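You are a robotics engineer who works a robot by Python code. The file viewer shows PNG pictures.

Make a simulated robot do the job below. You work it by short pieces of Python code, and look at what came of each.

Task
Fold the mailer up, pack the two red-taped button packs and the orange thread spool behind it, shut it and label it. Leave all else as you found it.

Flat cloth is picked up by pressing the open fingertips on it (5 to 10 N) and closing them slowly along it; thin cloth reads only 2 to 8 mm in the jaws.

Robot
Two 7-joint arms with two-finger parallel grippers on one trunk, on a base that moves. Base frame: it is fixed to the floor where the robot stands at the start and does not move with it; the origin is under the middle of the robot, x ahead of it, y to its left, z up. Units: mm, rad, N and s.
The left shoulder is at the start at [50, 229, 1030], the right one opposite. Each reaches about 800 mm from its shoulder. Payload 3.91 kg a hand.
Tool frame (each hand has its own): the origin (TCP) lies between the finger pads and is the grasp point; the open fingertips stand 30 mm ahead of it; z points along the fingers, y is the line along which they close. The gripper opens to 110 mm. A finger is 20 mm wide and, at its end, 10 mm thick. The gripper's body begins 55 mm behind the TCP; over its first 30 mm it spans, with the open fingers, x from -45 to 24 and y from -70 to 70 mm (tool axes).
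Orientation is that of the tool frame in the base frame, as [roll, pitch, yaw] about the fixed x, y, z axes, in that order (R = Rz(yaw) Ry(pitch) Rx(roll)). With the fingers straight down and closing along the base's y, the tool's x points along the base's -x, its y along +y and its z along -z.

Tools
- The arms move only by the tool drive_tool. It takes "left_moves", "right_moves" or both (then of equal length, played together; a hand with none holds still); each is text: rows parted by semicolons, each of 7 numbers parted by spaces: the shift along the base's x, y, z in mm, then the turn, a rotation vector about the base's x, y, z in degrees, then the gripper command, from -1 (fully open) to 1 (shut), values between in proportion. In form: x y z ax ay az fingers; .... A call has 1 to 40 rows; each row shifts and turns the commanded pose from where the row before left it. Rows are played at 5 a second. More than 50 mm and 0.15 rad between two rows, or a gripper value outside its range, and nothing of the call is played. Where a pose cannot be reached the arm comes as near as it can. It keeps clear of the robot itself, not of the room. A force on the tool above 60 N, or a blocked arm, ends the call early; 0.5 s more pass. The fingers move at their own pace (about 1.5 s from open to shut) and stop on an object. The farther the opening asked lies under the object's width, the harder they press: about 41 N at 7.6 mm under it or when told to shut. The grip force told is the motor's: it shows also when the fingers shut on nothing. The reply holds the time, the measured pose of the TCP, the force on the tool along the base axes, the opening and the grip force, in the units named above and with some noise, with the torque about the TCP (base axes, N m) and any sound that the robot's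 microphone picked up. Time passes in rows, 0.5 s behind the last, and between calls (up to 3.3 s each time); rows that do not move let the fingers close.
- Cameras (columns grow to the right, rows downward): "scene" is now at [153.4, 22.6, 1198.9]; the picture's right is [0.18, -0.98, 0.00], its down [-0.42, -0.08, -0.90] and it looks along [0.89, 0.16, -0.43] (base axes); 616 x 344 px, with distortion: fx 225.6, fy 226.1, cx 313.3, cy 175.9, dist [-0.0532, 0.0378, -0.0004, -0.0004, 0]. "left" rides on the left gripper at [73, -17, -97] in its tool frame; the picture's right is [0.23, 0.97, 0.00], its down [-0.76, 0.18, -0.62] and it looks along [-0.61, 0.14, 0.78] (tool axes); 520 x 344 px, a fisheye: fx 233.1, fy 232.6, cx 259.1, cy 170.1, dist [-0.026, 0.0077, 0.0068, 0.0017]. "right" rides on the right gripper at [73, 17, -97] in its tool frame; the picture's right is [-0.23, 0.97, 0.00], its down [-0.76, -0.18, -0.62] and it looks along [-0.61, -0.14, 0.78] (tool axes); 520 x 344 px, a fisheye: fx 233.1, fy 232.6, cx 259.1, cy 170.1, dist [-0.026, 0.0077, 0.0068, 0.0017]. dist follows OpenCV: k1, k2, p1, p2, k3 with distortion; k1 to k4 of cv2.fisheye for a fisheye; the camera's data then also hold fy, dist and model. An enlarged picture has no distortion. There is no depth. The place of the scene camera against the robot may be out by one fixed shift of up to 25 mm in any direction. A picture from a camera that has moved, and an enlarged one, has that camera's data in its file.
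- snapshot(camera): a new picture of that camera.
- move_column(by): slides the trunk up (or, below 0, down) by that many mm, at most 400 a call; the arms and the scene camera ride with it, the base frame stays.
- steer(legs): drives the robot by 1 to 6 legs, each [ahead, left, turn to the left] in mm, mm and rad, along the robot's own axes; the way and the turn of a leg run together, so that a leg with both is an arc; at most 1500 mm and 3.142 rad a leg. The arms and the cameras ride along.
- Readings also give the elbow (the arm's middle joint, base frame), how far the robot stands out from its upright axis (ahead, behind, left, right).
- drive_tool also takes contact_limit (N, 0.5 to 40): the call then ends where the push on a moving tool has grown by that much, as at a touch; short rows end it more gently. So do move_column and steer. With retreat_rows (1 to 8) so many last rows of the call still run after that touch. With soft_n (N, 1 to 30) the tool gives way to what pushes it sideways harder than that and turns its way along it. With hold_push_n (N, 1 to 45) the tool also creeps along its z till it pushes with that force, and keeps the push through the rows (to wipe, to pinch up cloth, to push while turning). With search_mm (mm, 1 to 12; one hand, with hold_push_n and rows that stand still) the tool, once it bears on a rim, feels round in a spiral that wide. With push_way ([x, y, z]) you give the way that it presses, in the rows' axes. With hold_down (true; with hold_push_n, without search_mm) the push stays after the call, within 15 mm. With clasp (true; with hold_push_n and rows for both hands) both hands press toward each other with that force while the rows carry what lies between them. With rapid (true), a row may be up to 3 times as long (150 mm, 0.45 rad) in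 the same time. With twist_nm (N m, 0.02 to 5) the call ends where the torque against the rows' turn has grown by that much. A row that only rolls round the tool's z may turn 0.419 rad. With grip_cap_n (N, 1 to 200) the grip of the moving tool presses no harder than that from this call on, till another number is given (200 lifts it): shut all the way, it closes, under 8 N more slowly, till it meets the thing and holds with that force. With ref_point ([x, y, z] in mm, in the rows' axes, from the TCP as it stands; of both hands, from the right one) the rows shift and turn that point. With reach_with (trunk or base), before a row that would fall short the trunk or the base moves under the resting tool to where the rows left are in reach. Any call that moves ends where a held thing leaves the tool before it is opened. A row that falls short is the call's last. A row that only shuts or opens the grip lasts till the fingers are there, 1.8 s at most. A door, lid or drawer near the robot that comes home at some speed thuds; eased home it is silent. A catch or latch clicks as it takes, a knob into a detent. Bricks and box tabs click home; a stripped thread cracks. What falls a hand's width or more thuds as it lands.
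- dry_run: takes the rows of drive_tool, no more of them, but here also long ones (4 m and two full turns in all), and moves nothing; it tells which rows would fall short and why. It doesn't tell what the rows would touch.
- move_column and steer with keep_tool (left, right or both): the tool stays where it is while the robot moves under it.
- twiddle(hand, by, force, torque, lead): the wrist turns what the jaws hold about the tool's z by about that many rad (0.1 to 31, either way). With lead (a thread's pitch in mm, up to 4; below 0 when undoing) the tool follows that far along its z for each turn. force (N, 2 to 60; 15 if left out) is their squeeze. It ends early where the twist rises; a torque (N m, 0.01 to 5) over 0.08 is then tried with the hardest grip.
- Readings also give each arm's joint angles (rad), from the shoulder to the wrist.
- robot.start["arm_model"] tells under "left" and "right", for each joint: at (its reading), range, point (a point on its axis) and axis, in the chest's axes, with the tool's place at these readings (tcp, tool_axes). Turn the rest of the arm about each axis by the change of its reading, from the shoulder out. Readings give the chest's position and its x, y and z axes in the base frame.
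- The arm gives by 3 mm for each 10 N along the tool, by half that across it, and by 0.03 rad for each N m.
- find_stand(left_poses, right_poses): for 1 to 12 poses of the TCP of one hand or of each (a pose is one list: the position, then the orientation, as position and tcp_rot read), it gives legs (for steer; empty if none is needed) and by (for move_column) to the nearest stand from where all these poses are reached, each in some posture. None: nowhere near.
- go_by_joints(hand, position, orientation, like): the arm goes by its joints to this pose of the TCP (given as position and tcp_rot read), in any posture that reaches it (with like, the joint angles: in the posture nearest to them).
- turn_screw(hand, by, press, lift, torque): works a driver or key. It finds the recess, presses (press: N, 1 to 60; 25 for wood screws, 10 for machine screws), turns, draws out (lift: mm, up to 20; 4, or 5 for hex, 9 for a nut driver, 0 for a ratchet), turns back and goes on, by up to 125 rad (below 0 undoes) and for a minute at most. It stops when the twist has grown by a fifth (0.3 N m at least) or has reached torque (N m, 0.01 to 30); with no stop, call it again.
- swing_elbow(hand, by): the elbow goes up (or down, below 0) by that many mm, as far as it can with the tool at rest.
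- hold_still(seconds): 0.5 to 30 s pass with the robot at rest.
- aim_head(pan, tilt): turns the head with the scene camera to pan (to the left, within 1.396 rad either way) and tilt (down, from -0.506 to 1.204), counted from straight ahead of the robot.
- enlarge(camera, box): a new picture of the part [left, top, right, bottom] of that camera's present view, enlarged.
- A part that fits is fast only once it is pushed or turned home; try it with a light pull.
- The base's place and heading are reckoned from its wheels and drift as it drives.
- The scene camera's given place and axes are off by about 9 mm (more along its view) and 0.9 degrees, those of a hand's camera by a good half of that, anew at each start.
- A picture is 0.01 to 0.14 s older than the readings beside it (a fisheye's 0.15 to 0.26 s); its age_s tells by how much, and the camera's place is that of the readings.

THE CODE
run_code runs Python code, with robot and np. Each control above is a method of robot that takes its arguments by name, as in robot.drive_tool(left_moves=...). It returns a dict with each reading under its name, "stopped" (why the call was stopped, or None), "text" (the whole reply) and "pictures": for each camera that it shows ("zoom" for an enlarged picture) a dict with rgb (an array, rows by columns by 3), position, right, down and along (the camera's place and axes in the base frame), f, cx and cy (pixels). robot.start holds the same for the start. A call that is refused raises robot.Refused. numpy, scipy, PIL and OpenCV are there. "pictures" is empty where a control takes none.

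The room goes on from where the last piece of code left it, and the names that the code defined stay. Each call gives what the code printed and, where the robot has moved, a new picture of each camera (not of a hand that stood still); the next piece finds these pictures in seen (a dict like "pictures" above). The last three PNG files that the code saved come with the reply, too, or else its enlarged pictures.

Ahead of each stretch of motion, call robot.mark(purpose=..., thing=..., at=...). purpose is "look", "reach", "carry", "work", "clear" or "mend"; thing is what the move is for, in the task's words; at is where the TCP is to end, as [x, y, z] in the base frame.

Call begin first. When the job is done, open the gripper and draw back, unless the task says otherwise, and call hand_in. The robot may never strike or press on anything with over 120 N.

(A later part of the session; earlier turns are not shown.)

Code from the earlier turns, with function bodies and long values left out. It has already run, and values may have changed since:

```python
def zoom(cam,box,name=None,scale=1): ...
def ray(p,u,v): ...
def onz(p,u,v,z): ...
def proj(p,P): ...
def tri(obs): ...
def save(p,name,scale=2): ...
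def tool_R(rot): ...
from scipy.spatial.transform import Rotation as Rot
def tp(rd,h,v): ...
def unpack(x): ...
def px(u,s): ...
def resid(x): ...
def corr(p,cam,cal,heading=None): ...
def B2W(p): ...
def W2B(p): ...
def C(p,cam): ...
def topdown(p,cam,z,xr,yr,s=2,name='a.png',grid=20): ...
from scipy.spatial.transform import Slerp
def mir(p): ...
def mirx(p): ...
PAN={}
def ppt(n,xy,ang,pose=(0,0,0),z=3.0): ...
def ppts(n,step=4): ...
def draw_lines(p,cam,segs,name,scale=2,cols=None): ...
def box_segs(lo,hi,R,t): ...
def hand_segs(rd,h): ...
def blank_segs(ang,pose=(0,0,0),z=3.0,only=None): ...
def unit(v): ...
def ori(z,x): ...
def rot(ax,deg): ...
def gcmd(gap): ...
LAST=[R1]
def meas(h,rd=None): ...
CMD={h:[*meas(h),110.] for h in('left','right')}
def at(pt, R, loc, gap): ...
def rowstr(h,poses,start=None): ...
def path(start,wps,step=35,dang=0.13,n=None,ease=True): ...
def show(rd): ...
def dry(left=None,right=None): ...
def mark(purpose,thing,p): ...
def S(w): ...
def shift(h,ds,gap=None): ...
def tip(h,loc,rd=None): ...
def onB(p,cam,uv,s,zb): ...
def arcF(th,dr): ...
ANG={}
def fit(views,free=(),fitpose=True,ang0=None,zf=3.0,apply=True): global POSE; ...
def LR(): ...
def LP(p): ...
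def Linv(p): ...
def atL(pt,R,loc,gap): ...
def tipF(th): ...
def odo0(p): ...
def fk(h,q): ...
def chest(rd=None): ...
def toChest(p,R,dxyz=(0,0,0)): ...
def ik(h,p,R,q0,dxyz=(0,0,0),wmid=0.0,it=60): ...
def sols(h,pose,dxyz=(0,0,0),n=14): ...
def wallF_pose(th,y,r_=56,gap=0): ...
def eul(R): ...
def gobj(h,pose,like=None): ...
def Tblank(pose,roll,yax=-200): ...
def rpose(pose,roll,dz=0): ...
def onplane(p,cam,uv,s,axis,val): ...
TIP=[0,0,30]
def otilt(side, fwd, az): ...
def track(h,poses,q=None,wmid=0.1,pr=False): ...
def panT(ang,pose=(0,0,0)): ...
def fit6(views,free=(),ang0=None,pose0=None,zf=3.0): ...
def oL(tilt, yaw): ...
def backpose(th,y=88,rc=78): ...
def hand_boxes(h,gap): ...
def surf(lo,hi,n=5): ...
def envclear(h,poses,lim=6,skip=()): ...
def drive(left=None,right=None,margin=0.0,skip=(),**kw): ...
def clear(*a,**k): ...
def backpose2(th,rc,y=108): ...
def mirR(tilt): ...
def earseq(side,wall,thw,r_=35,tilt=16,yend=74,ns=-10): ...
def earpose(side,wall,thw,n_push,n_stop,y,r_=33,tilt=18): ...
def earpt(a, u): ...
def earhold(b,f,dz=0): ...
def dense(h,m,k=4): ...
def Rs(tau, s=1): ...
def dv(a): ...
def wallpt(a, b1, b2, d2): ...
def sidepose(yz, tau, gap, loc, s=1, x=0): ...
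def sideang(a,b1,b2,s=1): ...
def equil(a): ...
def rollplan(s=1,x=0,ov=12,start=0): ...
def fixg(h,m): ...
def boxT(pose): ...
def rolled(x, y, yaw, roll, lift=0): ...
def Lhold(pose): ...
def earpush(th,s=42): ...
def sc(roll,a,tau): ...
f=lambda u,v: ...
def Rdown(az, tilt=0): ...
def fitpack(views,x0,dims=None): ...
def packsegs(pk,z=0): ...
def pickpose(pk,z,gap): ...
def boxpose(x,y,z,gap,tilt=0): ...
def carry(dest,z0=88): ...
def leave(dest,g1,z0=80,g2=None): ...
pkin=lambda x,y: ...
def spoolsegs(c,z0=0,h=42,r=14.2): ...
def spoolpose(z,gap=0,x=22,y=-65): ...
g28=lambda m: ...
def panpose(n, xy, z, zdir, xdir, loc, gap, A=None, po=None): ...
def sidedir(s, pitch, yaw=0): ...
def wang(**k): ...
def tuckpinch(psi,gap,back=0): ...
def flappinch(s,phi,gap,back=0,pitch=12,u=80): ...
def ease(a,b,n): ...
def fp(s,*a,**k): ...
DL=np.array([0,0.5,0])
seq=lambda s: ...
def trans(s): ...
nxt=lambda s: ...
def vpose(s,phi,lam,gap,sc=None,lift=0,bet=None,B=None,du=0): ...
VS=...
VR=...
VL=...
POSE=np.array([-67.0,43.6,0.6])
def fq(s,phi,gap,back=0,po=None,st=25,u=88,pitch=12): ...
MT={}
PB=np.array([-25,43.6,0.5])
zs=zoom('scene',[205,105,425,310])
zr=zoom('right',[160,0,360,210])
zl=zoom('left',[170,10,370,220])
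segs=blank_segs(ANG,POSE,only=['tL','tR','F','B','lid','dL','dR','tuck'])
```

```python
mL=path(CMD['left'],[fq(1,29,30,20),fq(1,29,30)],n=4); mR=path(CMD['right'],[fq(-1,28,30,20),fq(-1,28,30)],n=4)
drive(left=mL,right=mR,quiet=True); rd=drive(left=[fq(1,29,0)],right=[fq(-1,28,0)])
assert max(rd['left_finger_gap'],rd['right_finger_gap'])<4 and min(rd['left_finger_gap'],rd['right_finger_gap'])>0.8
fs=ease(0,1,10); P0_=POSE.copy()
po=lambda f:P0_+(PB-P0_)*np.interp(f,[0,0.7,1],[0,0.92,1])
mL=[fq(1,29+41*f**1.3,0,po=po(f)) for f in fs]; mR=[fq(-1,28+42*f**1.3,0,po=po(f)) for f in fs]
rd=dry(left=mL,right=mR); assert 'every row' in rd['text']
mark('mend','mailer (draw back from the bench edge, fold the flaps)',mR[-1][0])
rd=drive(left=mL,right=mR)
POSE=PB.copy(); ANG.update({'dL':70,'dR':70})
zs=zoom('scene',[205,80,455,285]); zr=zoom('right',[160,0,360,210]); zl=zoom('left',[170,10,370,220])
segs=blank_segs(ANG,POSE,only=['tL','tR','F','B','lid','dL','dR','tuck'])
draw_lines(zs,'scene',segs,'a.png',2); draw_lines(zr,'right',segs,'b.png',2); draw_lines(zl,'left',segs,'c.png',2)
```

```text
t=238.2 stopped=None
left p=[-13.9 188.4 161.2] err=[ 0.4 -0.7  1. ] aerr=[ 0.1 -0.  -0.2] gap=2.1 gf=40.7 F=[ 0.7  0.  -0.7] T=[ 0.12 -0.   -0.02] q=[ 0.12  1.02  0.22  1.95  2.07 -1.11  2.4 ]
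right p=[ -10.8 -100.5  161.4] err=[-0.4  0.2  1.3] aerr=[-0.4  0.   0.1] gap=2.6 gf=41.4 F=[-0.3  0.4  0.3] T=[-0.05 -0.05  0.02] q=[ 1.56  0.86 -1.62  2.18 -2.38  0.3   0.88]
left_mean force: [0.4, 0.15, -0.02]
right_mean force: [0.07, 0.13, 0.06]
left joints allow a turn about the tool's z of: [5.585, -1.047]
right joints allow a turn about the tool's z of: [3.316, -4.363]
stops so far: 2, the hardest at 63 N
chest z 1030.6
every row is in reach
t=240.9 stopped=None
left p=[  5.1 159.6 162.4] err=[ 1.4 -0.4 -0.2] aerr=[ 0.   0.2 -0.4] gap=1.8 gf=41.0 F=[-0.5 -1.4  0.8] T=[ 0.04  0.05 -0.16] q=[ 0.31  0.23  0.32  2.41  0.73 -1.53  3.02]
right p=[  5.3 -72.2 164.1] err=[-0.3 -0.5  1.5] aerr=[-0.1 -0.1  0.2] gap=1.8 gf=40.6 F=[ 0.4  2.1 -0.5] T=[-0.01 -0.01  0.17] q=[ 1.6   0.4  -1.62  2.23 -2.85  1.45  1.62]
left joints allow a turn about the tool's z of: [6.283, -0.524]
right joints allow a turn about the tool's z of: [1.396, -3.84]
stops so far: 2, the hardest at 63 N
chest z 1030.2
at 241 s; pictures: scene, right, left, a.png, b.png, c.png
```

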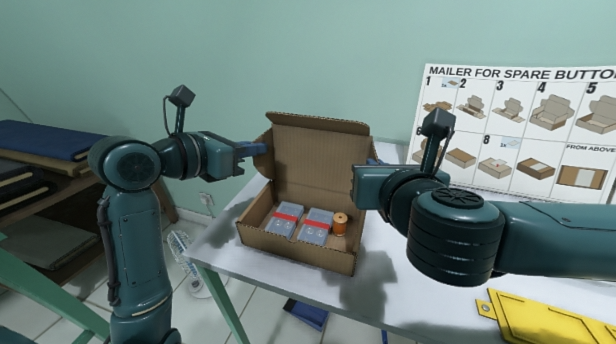

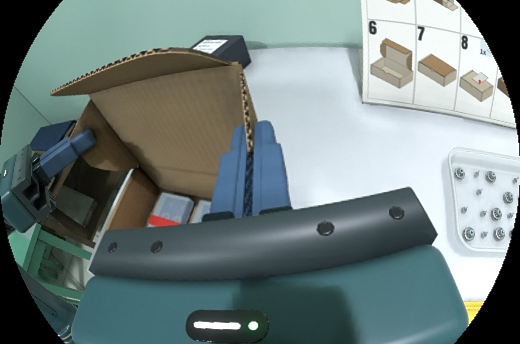

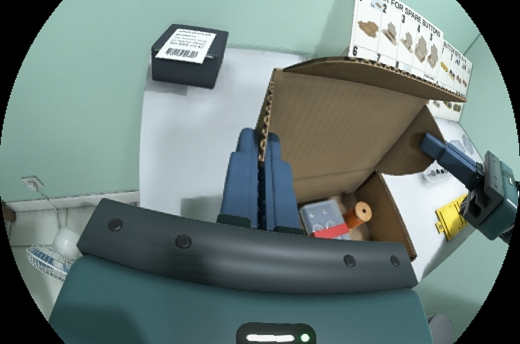

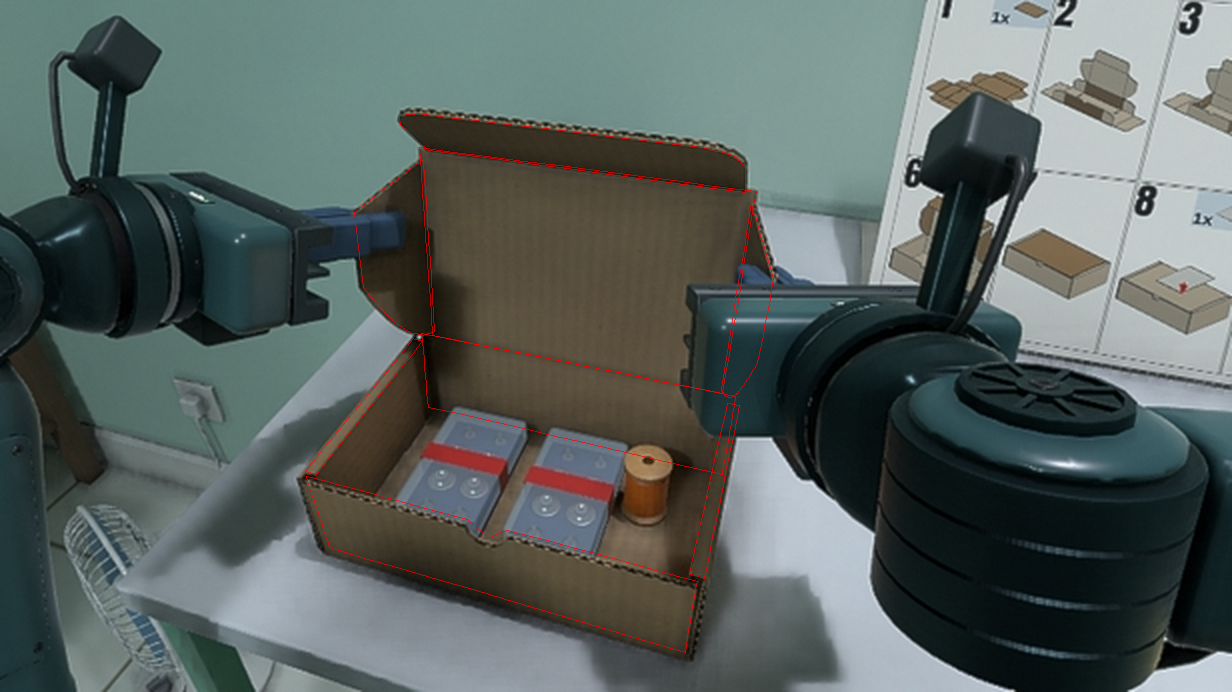

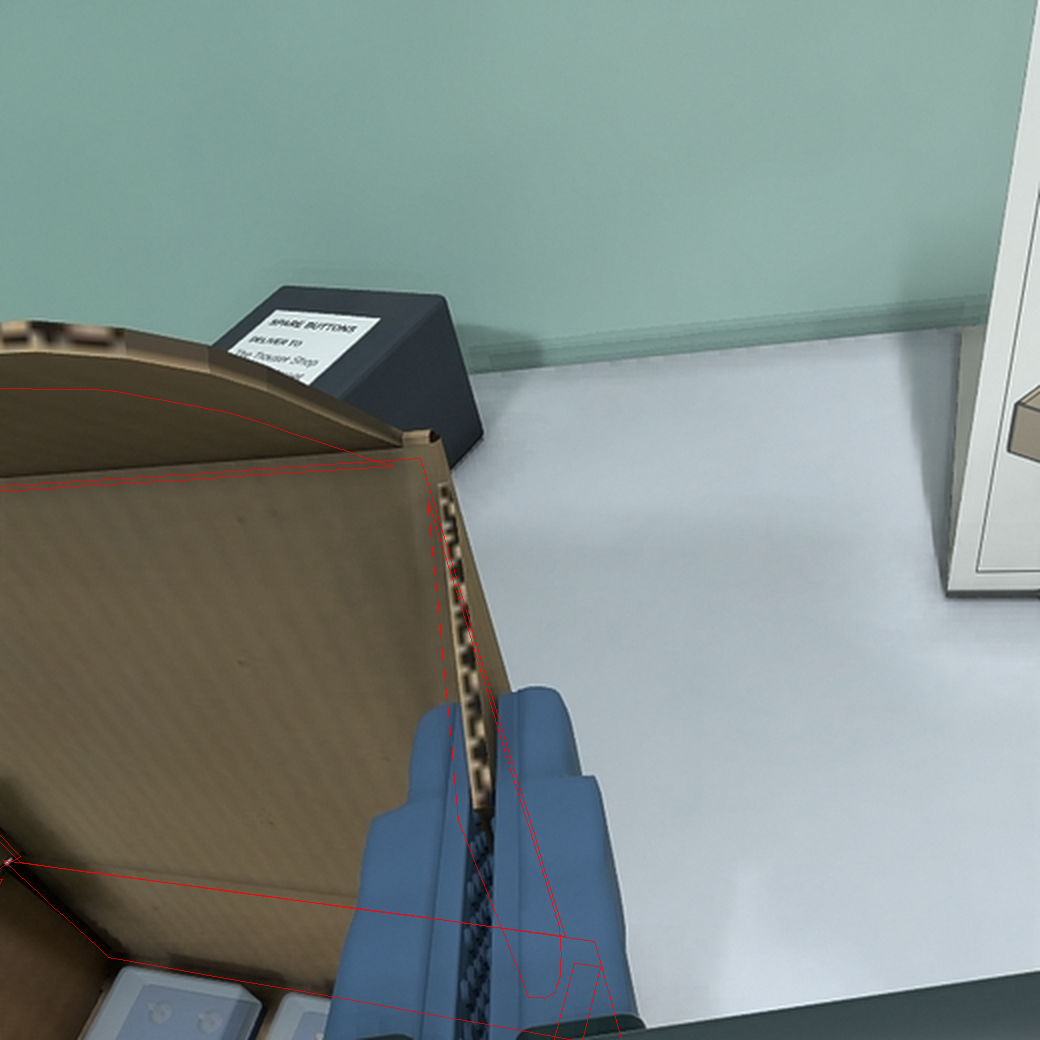

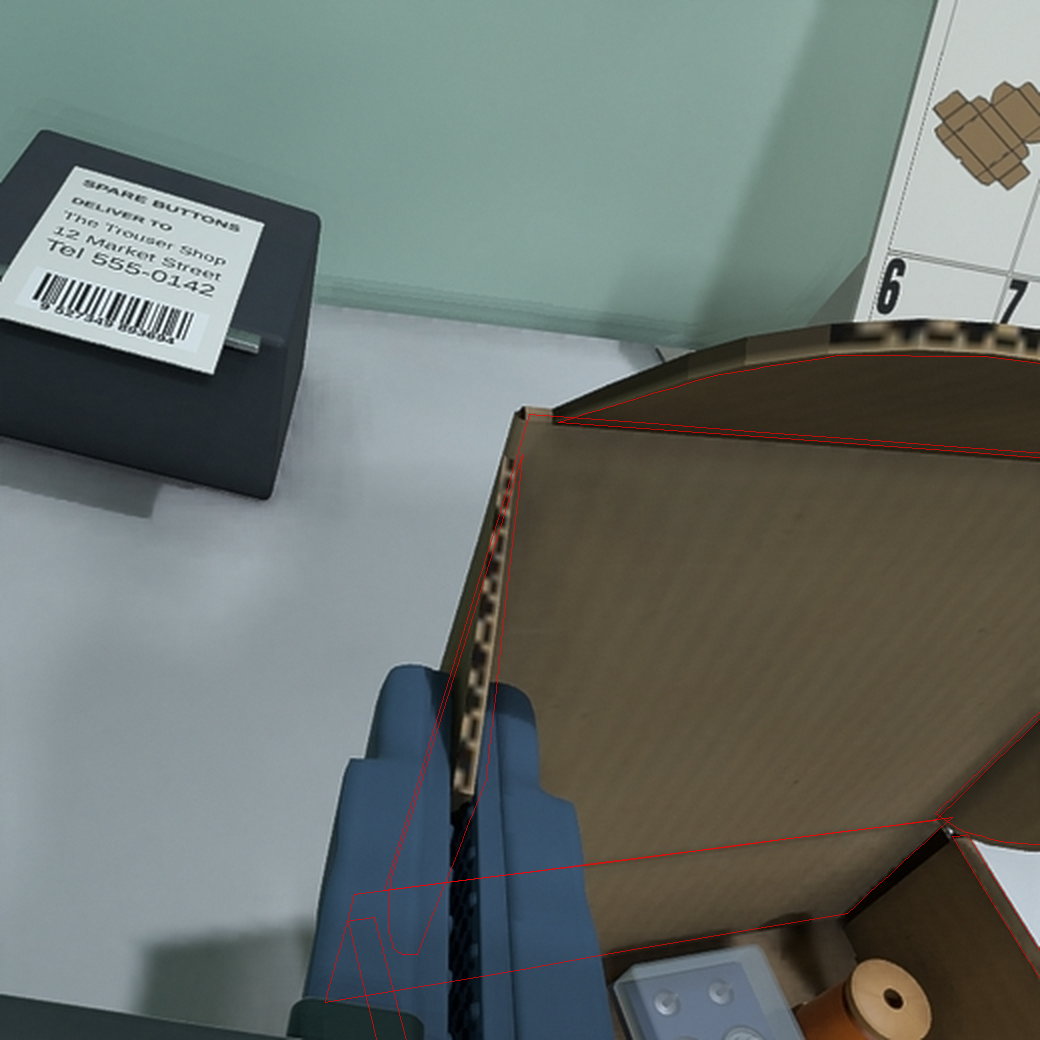

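```python
print(TIP, DL)
for k,v in PAN.items(): print(k,v)
p=zoom('scene',[205,80,455,285],'z1.png',2)
from PIL import Image
for c in ['left','right']:
    r=robot.snapshot(camera=c); q=r['pictures'][c]
    Image.fromarray(q['rgb']).resize((1040,688),Image.LANCZOS).save('s_%s.png'%c)
```

```text
[0, 0, 30] [0.  0.5 0. ]
base (None, None, None, [(-66, -108), (66, -108), (66, 108), (-66, 108)])
F ('base', (-66, 0), (0, 1, 0), [(-66, -105), (-66, 105), (-128.5, 105), (-128.5, 11), (-118, 0), (-128.5, -11), (-128.5, -105)])
B ('base', (66, 0), (0, -1, 0), [(66, -105), (66, 105), (128.5, 105), (128.5, -105)])
eBL ('B', (0, 105), (1, 0, 0), [(69, 105), (69, 162.5), (72, 166), (111.5, 166), (124.3, 142), (126.5, 105)])
eFL ('F', (0, 105), (1, 0, 0), [(-69, 105), (-69, 162.5), (-72, 166), (-111.5, 166), (-124.3, 142), (-126.5, 105)])
oL ('base', (0, 108), (1, 0, 0), [(-66, 108), (66, 108), (67.4, 113), (67.4, 171), (-67.4, 171), (-67.4, 113)])
tL ('oL', (0, 171), (1, 0, 0), [(-63, 171), (63, 171), (63, 178), (-63, 178)])
iL ('tL', (0, 178), (1, 0, 0), [(-63, 178), (63, 178), (60.5, 237.7), (48, 237.7), (46, 241), (24, 241), (22, 237.7), (-22, 237.7), (-24, 241), (-46, 241), (-48, 237.7), (-60.5, 237.7)])
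eBR ('B', (0, -105), (-1, 0, 0), [(69, -105), (69, -162.5), (72, -166), (111.5, -166), (124.3, -142), (126.5, -105)])
eFR ('F', (0, -105), (-1, 0, 0), [(-69, -105), (-69, -162.5), (-72, -166), (-111.5, -166), (-124.3, -142), (-126.5, -105)])
oR ('base', (0, -108), (-1, 0, 0), [(-66, -108), (66, -108), (67.4, -113), (67.4, -171), (-67.4, -171), (-67.4, -113)])
tR ('oR', (0, -171), (-1, 0, 0), [(-63, -171), (63, -171), (63, -178), (-63, -178)])
iR ('tR', (0, -178), (-1, 0, 0), [(-63, -178), (63, -178), (60.5, -237.7), (48, -237.7), (46, -241), (24, -241), (22, -237.7), (-22, -237.7), (-24, -241), (-46, -241), (-48, -237.7), (-60.5, -237.7)])
lid ('B', (128.5, 0), (0, -1, 0), [(128.5, -97), (128.5, 97), (257, 97), (257, -97)])
dL ('lid', (0, 97), (1, 0, 0), [(131, 97), (133, 107), (139, 117), (150, 128), (166, 139), (185, 150), (232, 150), (250, 97)])
dR ('lid', (0, -97), (-1, 0, 0), [(131, -97), (133, -107), (139, -117), (150, -128), (166, -139), (185, -150), (232, -150), (250, -97)])
tuck ('lid', (257, 0), (0, -1, 0), [(257, -91.5), (257, 91.5), (295, 91.5), (308, 86), (314, 72), (314, -72), (308, -86), (295, -91.5)])
at 241 s; pictures: z1.png, s_left.png, s_right.png
```

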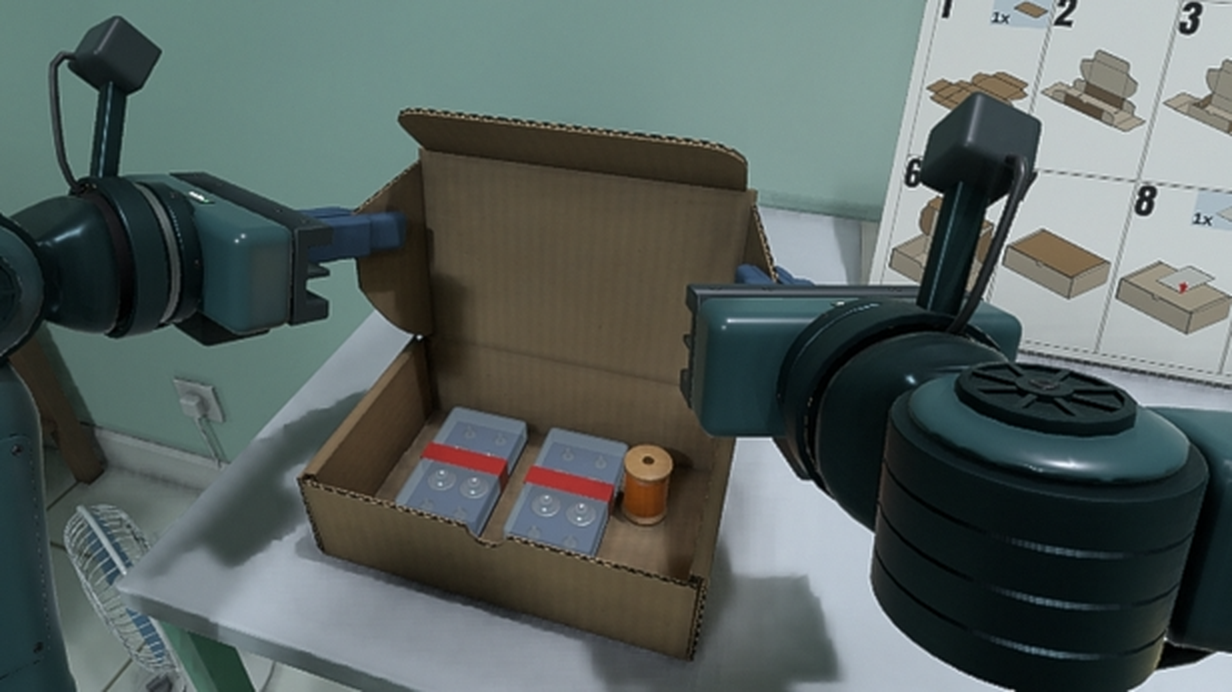

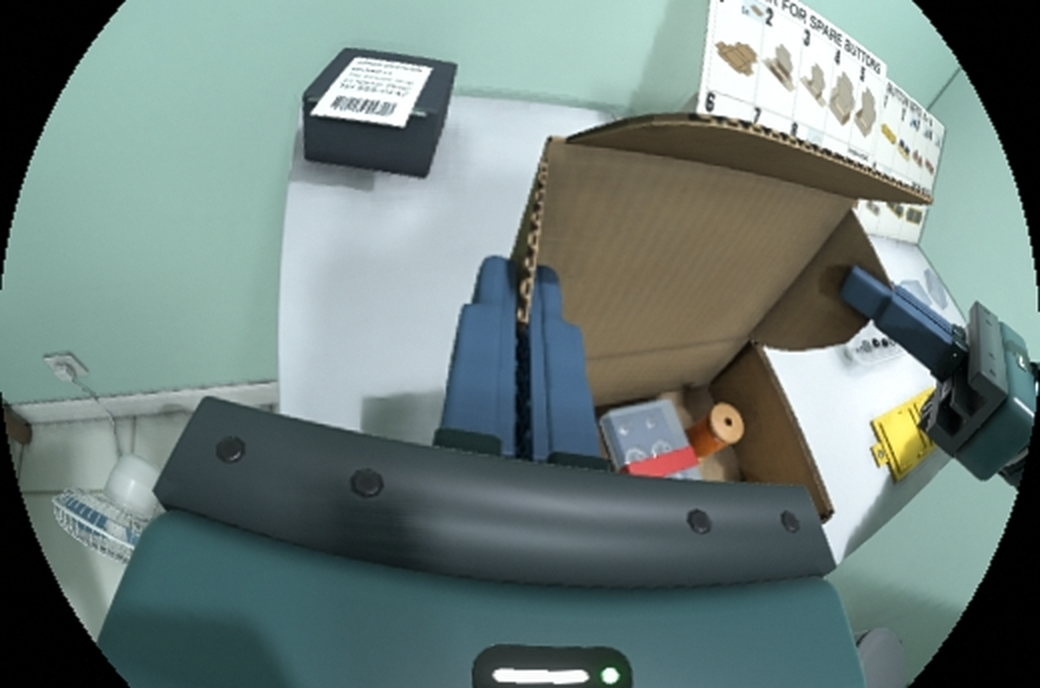

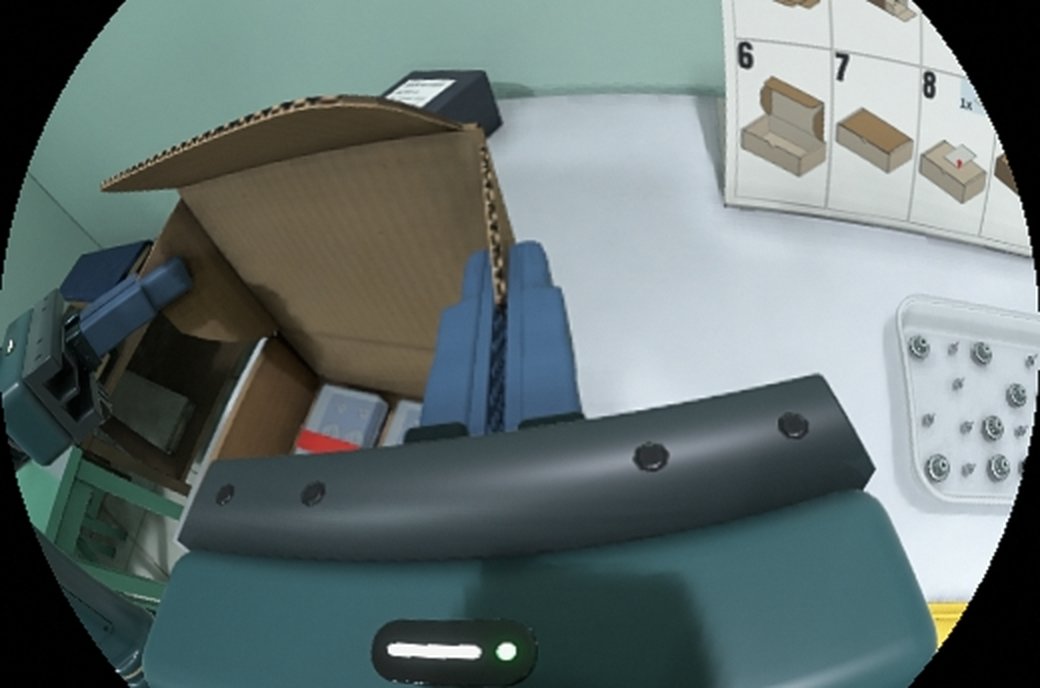

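```python
def cq(s,phi,psi,gap,A=None,u=97.8,st=22.9,R=None,gcmd=None,po=None):
    k='dL' if s>0 else 'dR'
    A=dict(ANG if A is None else A); A[k]=phi
    pt=ppt(k,(128.5+u,s*(97+st)),A,POSE if po is None else po,z=0)
    if R is None: R=fq(s,psi,0)[1]
    P=at(pt,R,[10,-s*gap/2,30],gap if gcmd is None else gcmd)
    if s>0: P[0]=P[0]+DL
    return P
for s,h in((1,'left'),(-1,'right')): print(cq(s,70,70,3)[0]-CMD[h][0], meas(h)[0]-CMD[h][0])
n=17
G=np.minimum(3+3.5*np.arange(1,n+1),45); Gc=np.r_[3.2,G[:-1]]
PH=ease(70,103,n); PS=ease(70,22,n)
print(np.round(np.c_[G,PH,PS,PH-PS,30*np.sin(np.radians(PH-PS))+3*np.cos(np.radians(PH-PS))],1))
M1={}
for s,h in((1,'left'),(-1,'right')):
    M1[h]=[cq(s,PH[i],PS[i],G[i],gcmd=Gc[i]) for i in range(n)]
    k='dL' if s>0 else 'dR'
    for i in(3,7,11,16):
        w=[M1[h][i][0],M1[h][i][1],G[i]]
        print(h,i,w[0].round(1),clear(h,[w],wang(dL=PH[i],dR=PH[i]),POSE))
RL_,RR_=M1['left'][-1][1],M1['right'][-1][1]
def lidA(lam):
    # lam: lid from vertical
    Bq=np.interp(lam,[-5.7,5,25],[85.3,85.3,89.5])
    return wang(B=Bq,lid=lam+90-Bq,dL=103,dR=103)
M2={}
LA=ease(-5.7,58,18)
for s,h,R in((1,'left',RL_),(-1,'right',RR_)):
    M2[h]=[cq(s,103,0,45,A=lidA(l),u=np.interp(l,[-5.7,0,25,58],[97.8,96,92,91]),R=R) for l in LA]
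    for i in(4,8,12,17):
        print(h,round(LA[i]),M2[h][i][0].round(1),clear(h,[M2[h][i]],lidA(LA[i]),POSE))
    print(envclear(h,M1[h]+M2[h]))
rd=dry(M1['left']+M2['left'],M1['right']+M2['right'])
```

```text
[ 0.02142797 -0.00695571  0.01648338] [ 1.3944905  -0.35779027 -0.23320483]
[0.02130332 0.00732862 0.01648338] [-0.33450084 -0.48126734  1.46679517]
[[  6.5  70.9  68.7   2.1   4.1]
 [ 10.   72.9  65.7   7.2   6.7]
 [ 13.5  75.   62.7  12.3   9.3]
 [ 17.   77.1  59.7  17.4  11.8]
 [ 20.5  79.2  56.6  22.6  14.3]
 [ 24.   81.3  53.6  27.7  16.6]
 [ 27.5  83.4  50.6  32.8  18.8]
 [ 31.   85.5  47.5  37.9  20.8]
 [ 34.5  87.5  44.5  43.1  22.7]
 [ 38.   89.6  41.4  48.2  24.4]
 [ 41.5  91.7  38.4  53.3  25.9]
 [ 45.   93.8  35.4  58.4  27.1]
 [ 45.   95.9  32.3  63.6  28.2]
 [ 45.   98.   29.3  68.7  29. ]
 [ 45.  100.1  26.3  73.8  29.6]
 [ 45.  102.1  23.3  78.9  30. ]
 [ 45.  103.   22.   81.   30.1]]
left 3 [  1.4 156.4 162.9] [(0.7, ('f-', 'dL'), 0), (4.6, ('f+u', 'dL'), 0), (5.1, ('f+', 'dL'), 0), (6.9, ('f-u', 'dL'), 0)]
left 7 [ -1.6 154.4 163.2] [(0.9, ('f-', 'dL'), 0)]
left 11 [ -4.7 153.9 163.5] [(0.9, ('f-', 'dL'), 0)]
left 16 [ -0.5 158.3 163.1] [(0.9, ('f-', 'dL'), 0)]
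right 3 [  3.3 -68.3 162.9] [(0.6, ('f+', 'dR'), 0), (5.1, ('f-u', 'dR'), 0), (5.6, ('f-', 'dR'), 0), (6.6, ('f+u', 'dR'), 0)]
right 7 [  0.4 -66.3 163.2] [(1.0, ('f+', 'dR'), 0)]
right 11 [ -2.8 -65.8 163.5] [(0.9, ('f+', 'dR'), 0)]
right 16 [  1.5 -70.2 163.1] [(0.4, ('f+', 'dR'), 0)]
left 11 [-29.3 158.1 151.8] [(0.8, ('f-', 'dL'), 0)]
left 26 [-53.1 157.9 136.3] [(1.0, ('f-', 'dL'), 0)]
left 41 [-69.7 157.7 117.5] [(0.9, ('f-', 'dL'), 0)]
left 58 [-81.4 157.6  92.7] [(0.8, ('f-', 'dL'), 0), (6.8, ('f-', 'iL'), 0), (6.8, ('f-', 'tL'), 0)]
[]
right 11 [-27.3 -70.4 151.8] [(0.4, ('f+', 'dR'), 0)]
right 26 [-51.1 -70.6 136.3] [(0.4, ('f+', 'dR'), 0)]
right 41 [-67.7 -70.8 117.5] [(0.5, ('f+', 'dR'), 0)]
right 58 [-79.5 -70.9  92.7] [(0.7, ('f+', 'dR'), 0), (6.8, ('f+', 'iR'), 0), (6.8, ('f+', 'tR'), 0)]
[]
every row is in reach
at 241 s; pictures: scene
```

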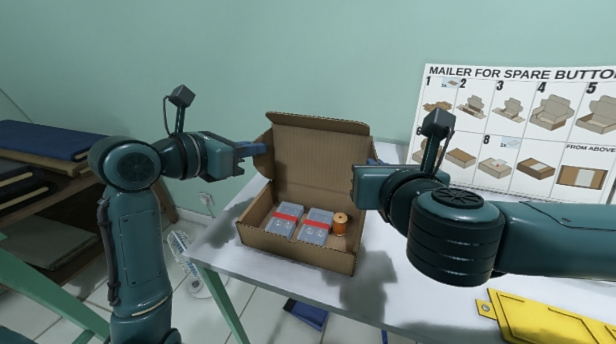

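```python
for h in('left','right'):
    M1[h][0][2]=0.0
    tr=track(h,M1[h]+M2[h])
    for i in(0,5,10,16,25,34): print(h,i,tr[i][0].round(2),round(tr[i][1],1),tr[i][2].round())
mark('work','dust flaps of the mailer',M1['left'][-1][0])
r=drive(M1['left'],M1['right'])
ANG['dL']=ANG['dR']=100
p=zoom('scene',[205,80,455,285]); draw_lines(p,'scene',blank_segs(ANG,POSE,only=['lid','dL','dR','F','tuck','tL','tR']),'o1.png',2)
```

```text
left 0 [ 0.35  0.09  0.37  2.41  0.7  -1.62  2.89] 0.0 [ 173.  265. -283.]
left 5 [ 0.39  0.15  0.47  2.28  1.03 -1.69  2.78] 0.0 [ 184.  283. -275.]
left 10 [ 0.34  0.43  0.38  2.12  1.44 -1.53  2.73] 0.0 [ 160.  366. -256.]
left 16 [ 0.35  0.78  0.15  1.88  1.92 -1.35  2.46] 0.0 [ 144.  449. -198.]
left 25 [-0.01  0.96  0.27  2.05  2.11 -1.15  2.34] 0.0 [  67.  485. -175.]
left 34 [-0.22  0.87  0.37  2.11  2.08 -1.16  2.22] 0.0 [  25.  471. -193.]
right 0 [ 1.64  0.41 -1.68  2.23 -2.85  1.41  1.66] 0.0 [ 341. -335.   19.]
right 5 [ 1.53  0.57 -1.58  2.25 -2.85  1.05  1.46] 0.0 [ 321. -380.  -12.]
right 10 [ 1.22  0.66 -1.26  2.2  -2.59  0.75  0.94] 0.0 [ 294. -403.  -82.]
right 16 [ 1.25  0.73 -1.27  2.06 -1.89  0.43  0.24] 0.0 [ 283. -421.  -72.]
right 25 [ 0.95  0.72 -1.07  2.24 -2.15  0.58  0.33] 0.0 [ 254. -421. -135.]
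right 34 [ 0.6   0.65 -0.89  2.3  -2.23  0.67  0.15] 0.0 [ 205. -403. -205.]
t=244.8 stopped=None
left p=[1.000e-01 1.570e+02 1.637e+02] err=[ 0.6 -1.4  0.6] aerr=[ 0.2 -0.1  0.1] gap=45.3 gf=0.1 F=[ 0.2  0.5 -0.9] T=[-0.01  0.05  0.01] q=[ 0.47  0.43  0.36  1.88  1.65 -1.71  2.55]
right p=[  1.6 -71.4 165.3] err=[ 0.1 -1.2  2.2] aerr=[-0.3  0.  -0.2] gap=45.0 gf=0.3 F=[-0.  -1.  -0.1] T=[ 0.01 -0.   -0.02] q=[ 1.74  0.74 -1.82  2.06 -2.39  0.11  0.97]
left joints allow a turn about the tool's z of: [5.411, -0.873]
right joints allow a turn about the tool's z of: [3.316, -4.363]
stops so far: 2, the hardest at 63 N
chest z 1030.4
at 245 s; pictures: scene, right, left, o1.png
```

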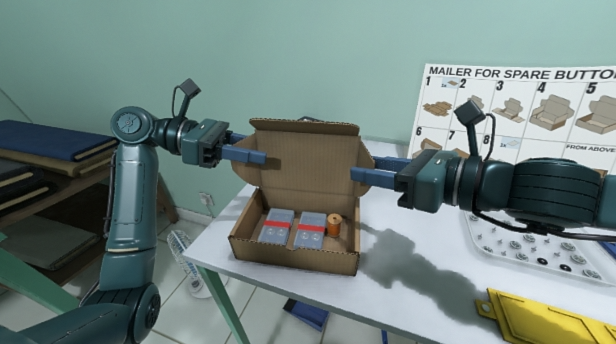

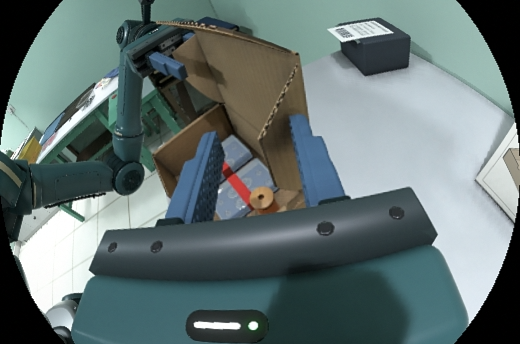

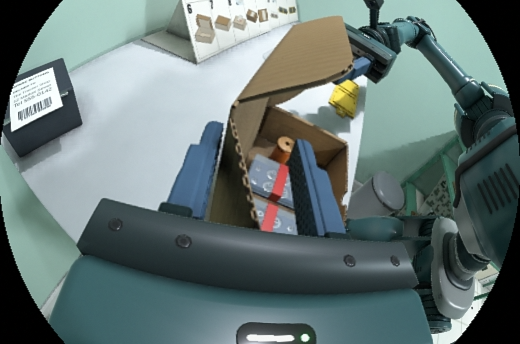

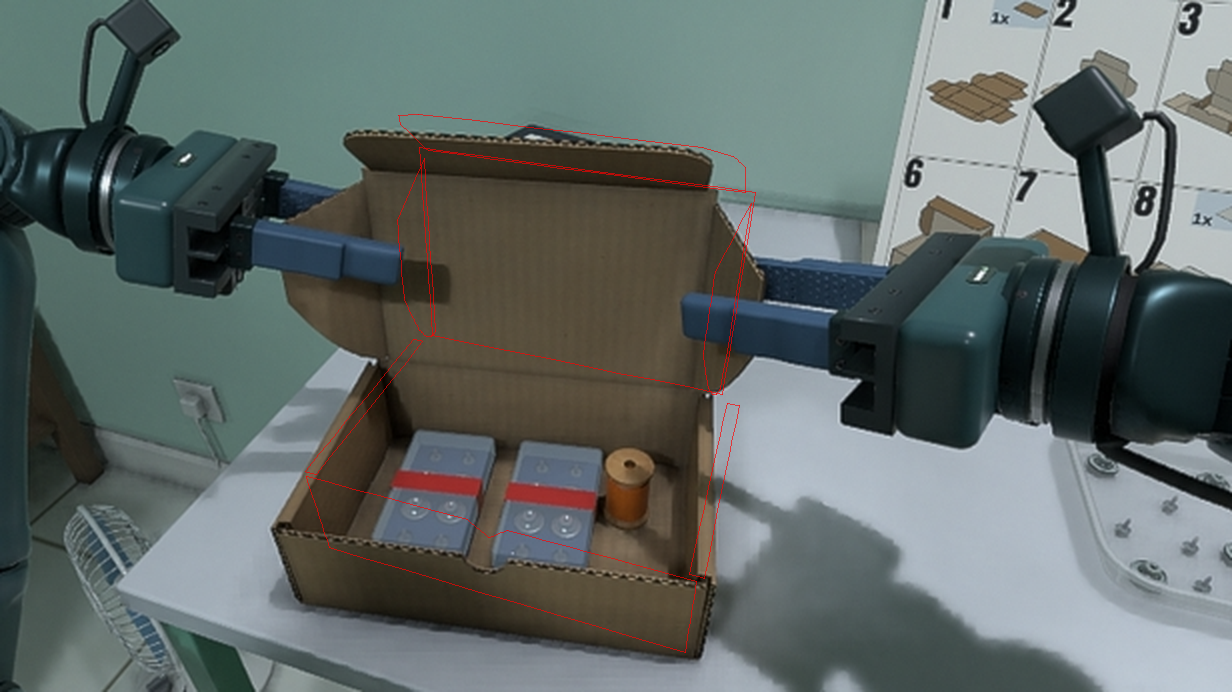

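```python
ps=zoom('scene',[205,80,455,285],'z1.png',2)
pl=robot.snapshot(camera='left')['pictures']['left']; pr=robot.snapshot(camera='right')['pictures']['right']
Image.fromarray(pl['rgb']).resize((1560,1032),Image.LANCZOS).save('s_left.png')
Image.fromarray(pr['rgb']).resize((1560,1032),Image.LANCZOS).save('s_right.png')
```

```text
at 245 s; pictures: z1.png, s_left.png, s_right.png
```

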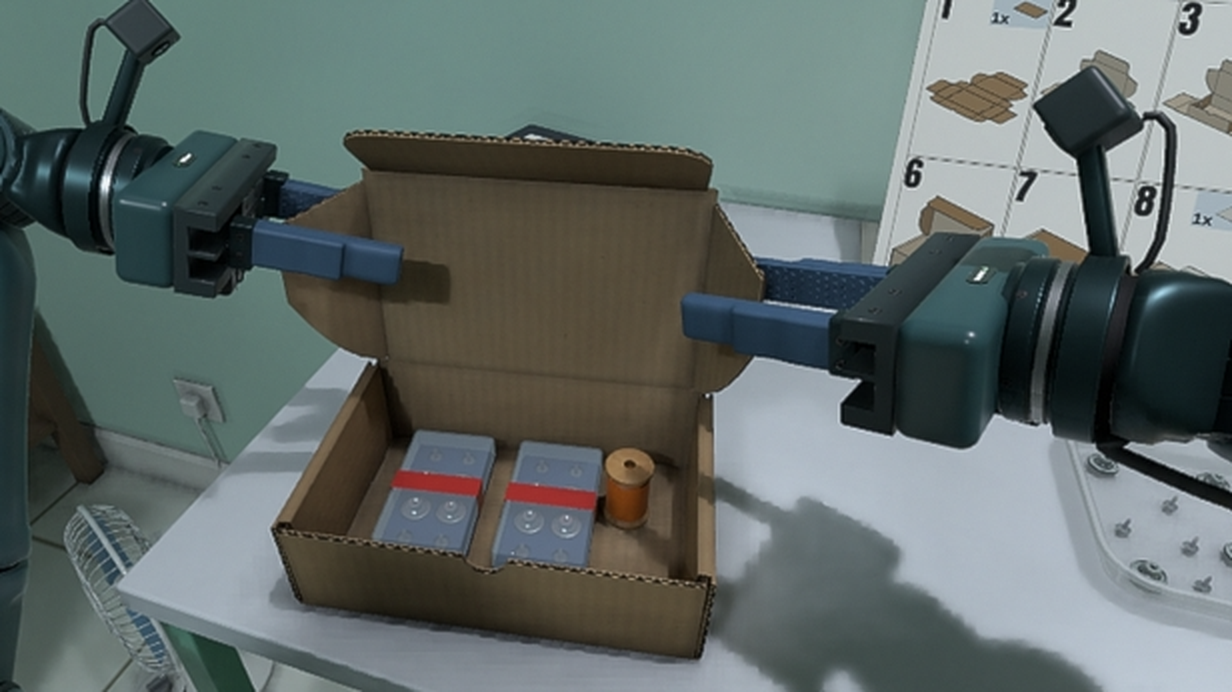

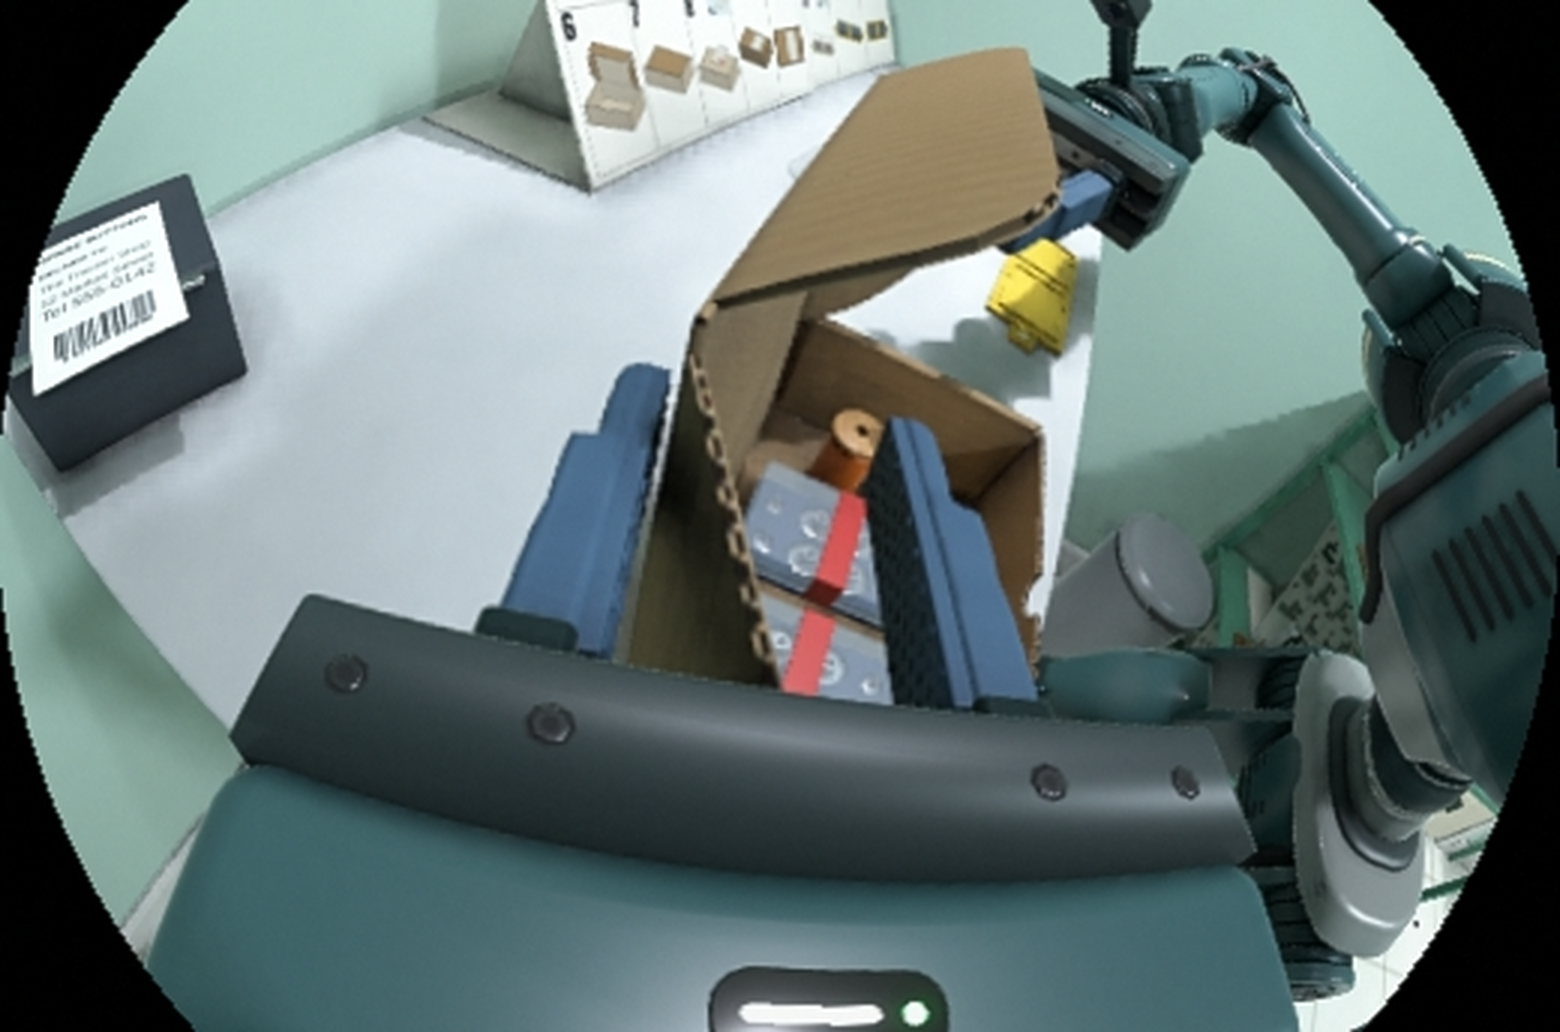

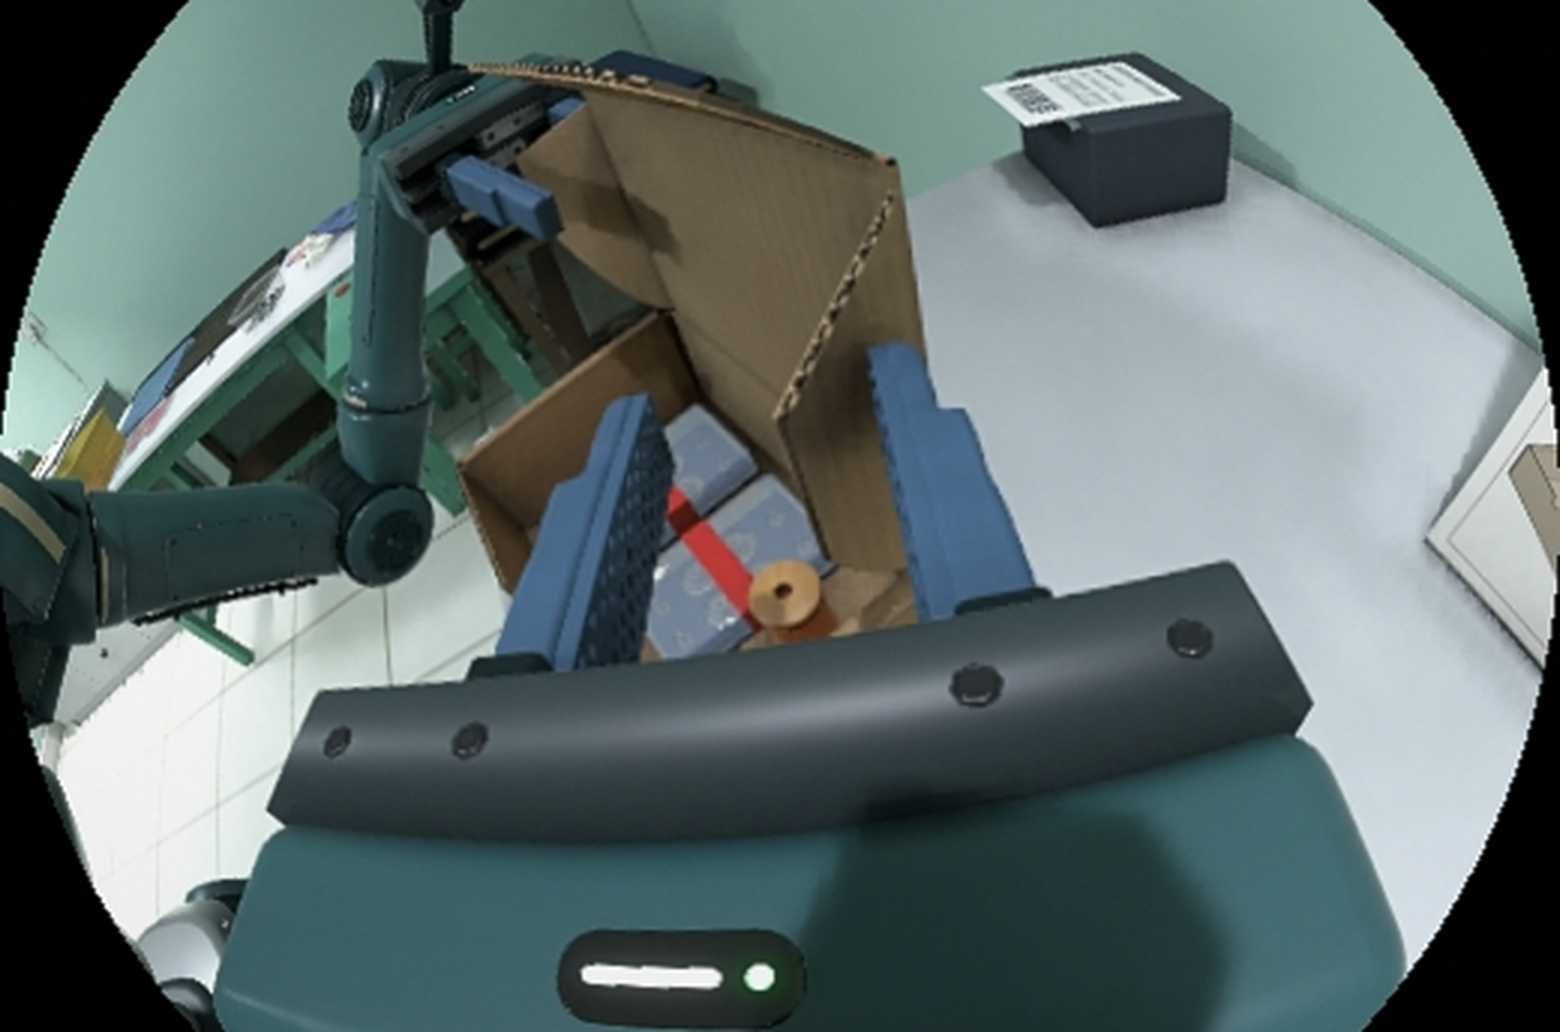

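```python
ANG['dL']=35; ANG['dR']=55
V=[(ps,'scene',2,{('F',-128.5,105,1.5):(275,527),('F',-128.5,-105,1.5):(700,582),('F',-66,105,0):(300,601),('F',-66,-105,0):(697,656),('F',-118,0,1.5):(483,571),
   ('lid',257,97,3):(362,180),('lid',257,-97,3):(717,191),('lid',131,97,3):(385,360),('lid',131,-97,3):(700,392),('dL',185,150,1.5):(288,300),('dL',232,150,1.5):(285,218),('dR',232,-150,1.5):(763,275)}),
   (pl,'left',3,{('dL',250,97,1.5):(697,355),('lid',257,97,1.5):(705,312),('tuck',314,72,1.5):(1055,192)}),
   (pr,'right',3,{('dR',232,-150,1.5):(781,416),('dR',250,-97,1.5):(888,197),('lid',257,-97,1.5):(895,162),('dL',232,150,1.5):(518,158),('lid',257,97,1.5):(585,92)})]
a,po=fit(V,free=('dL','dR','lid','tuck'))
draw_lines(ps,'scene',blank_segs(ANG,POSE,only=['lid','dL','dR','F','tuck','tL','tR']),'o1.png',2)
draw_lines(pl,'left',blank_segs(ANG,POSE,only=['lid','dL','dR','F','tuck','tL','tR'])+hand_segs(LAST[0],'left')[:48],'o2.png',3)
draw_lines(pr,'right',blank_segs(ANG,POSE,only=['lid','dL','dR','F','tuck','tL','tR'])+hand_segs(LAST[0],'right')[:48],'o3.png',3)
for s,h in((1,'left'),(-1,'right')):
    k='dL' if s>0 else 'dR'; R,t=panT(ANG,POSE)[k]
    for loc in([10,-s*22.5,30],[-10,-s*22.5,30],[10,-s*22.5,0],[10,s*22.5,30]):
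        print(h,loc,(R.T@(tip(h,loc)-t)).round(1))
```

```text
pose [-42.64  48.38   9.6 ] {'dL': 35.5, 'dR': 64.3, 'lid': -1.5, 'tuck': 56.8} res {"('F', -128.5, 105, 1.5)": 2.0, "('F', -128.5, -105, 1.5)": 3.5, "('F', -66, 105, 0)": 2.7, "('F', -66, -105, 0)": 3.3, "('F', -118, 0, 1.5)": 1.2, "('lid', 257, 97, 3)": 7.8, "('lid', 257, -97, 3)": 1.1, "('lid', 131, 97, 3)": 2.5, "('lid', 131, -97, 3)": 4.5, "('dL', 185, 150, 1.5)": 1.5, "('dL', 232, 150, 1.5)": 0.6, "('dR', 232, -150, 1.5)": 1.3, "('dL', 250, 97, 1.5)": 2.0, "('lid', 257, 97, 1.5)": 1.0, "('tuck', 314, 72, 1.5)": 1.7, "('dR', 250, -97, 1.5)": 0.4, "('lid', 257, -97, 1.5)": 2.7}
left [10, -22.5, 30] [230.1  74.3   8.6]
left [-10, -22.5, 30] [210.6  78.3   6.7]
left [10, -22.5, 0] [236.7 101.3  -2.4]
left [10, 22.5, 30] [229.4  91.5  50.2]
right [10, 22.5, 30] [ 228.3 -123.1   -0.7]
right [-10, 22.5, 30] [ 208.7 -126.4   -2.9]
right [10, 22.5, 0] [ 234.2 -147.8  -16.7]
right [10, -22.5, 30] [ 228.3 -147.7   37. ]
at 245 s; pictures: o1.png, o2.png, o3.png
```

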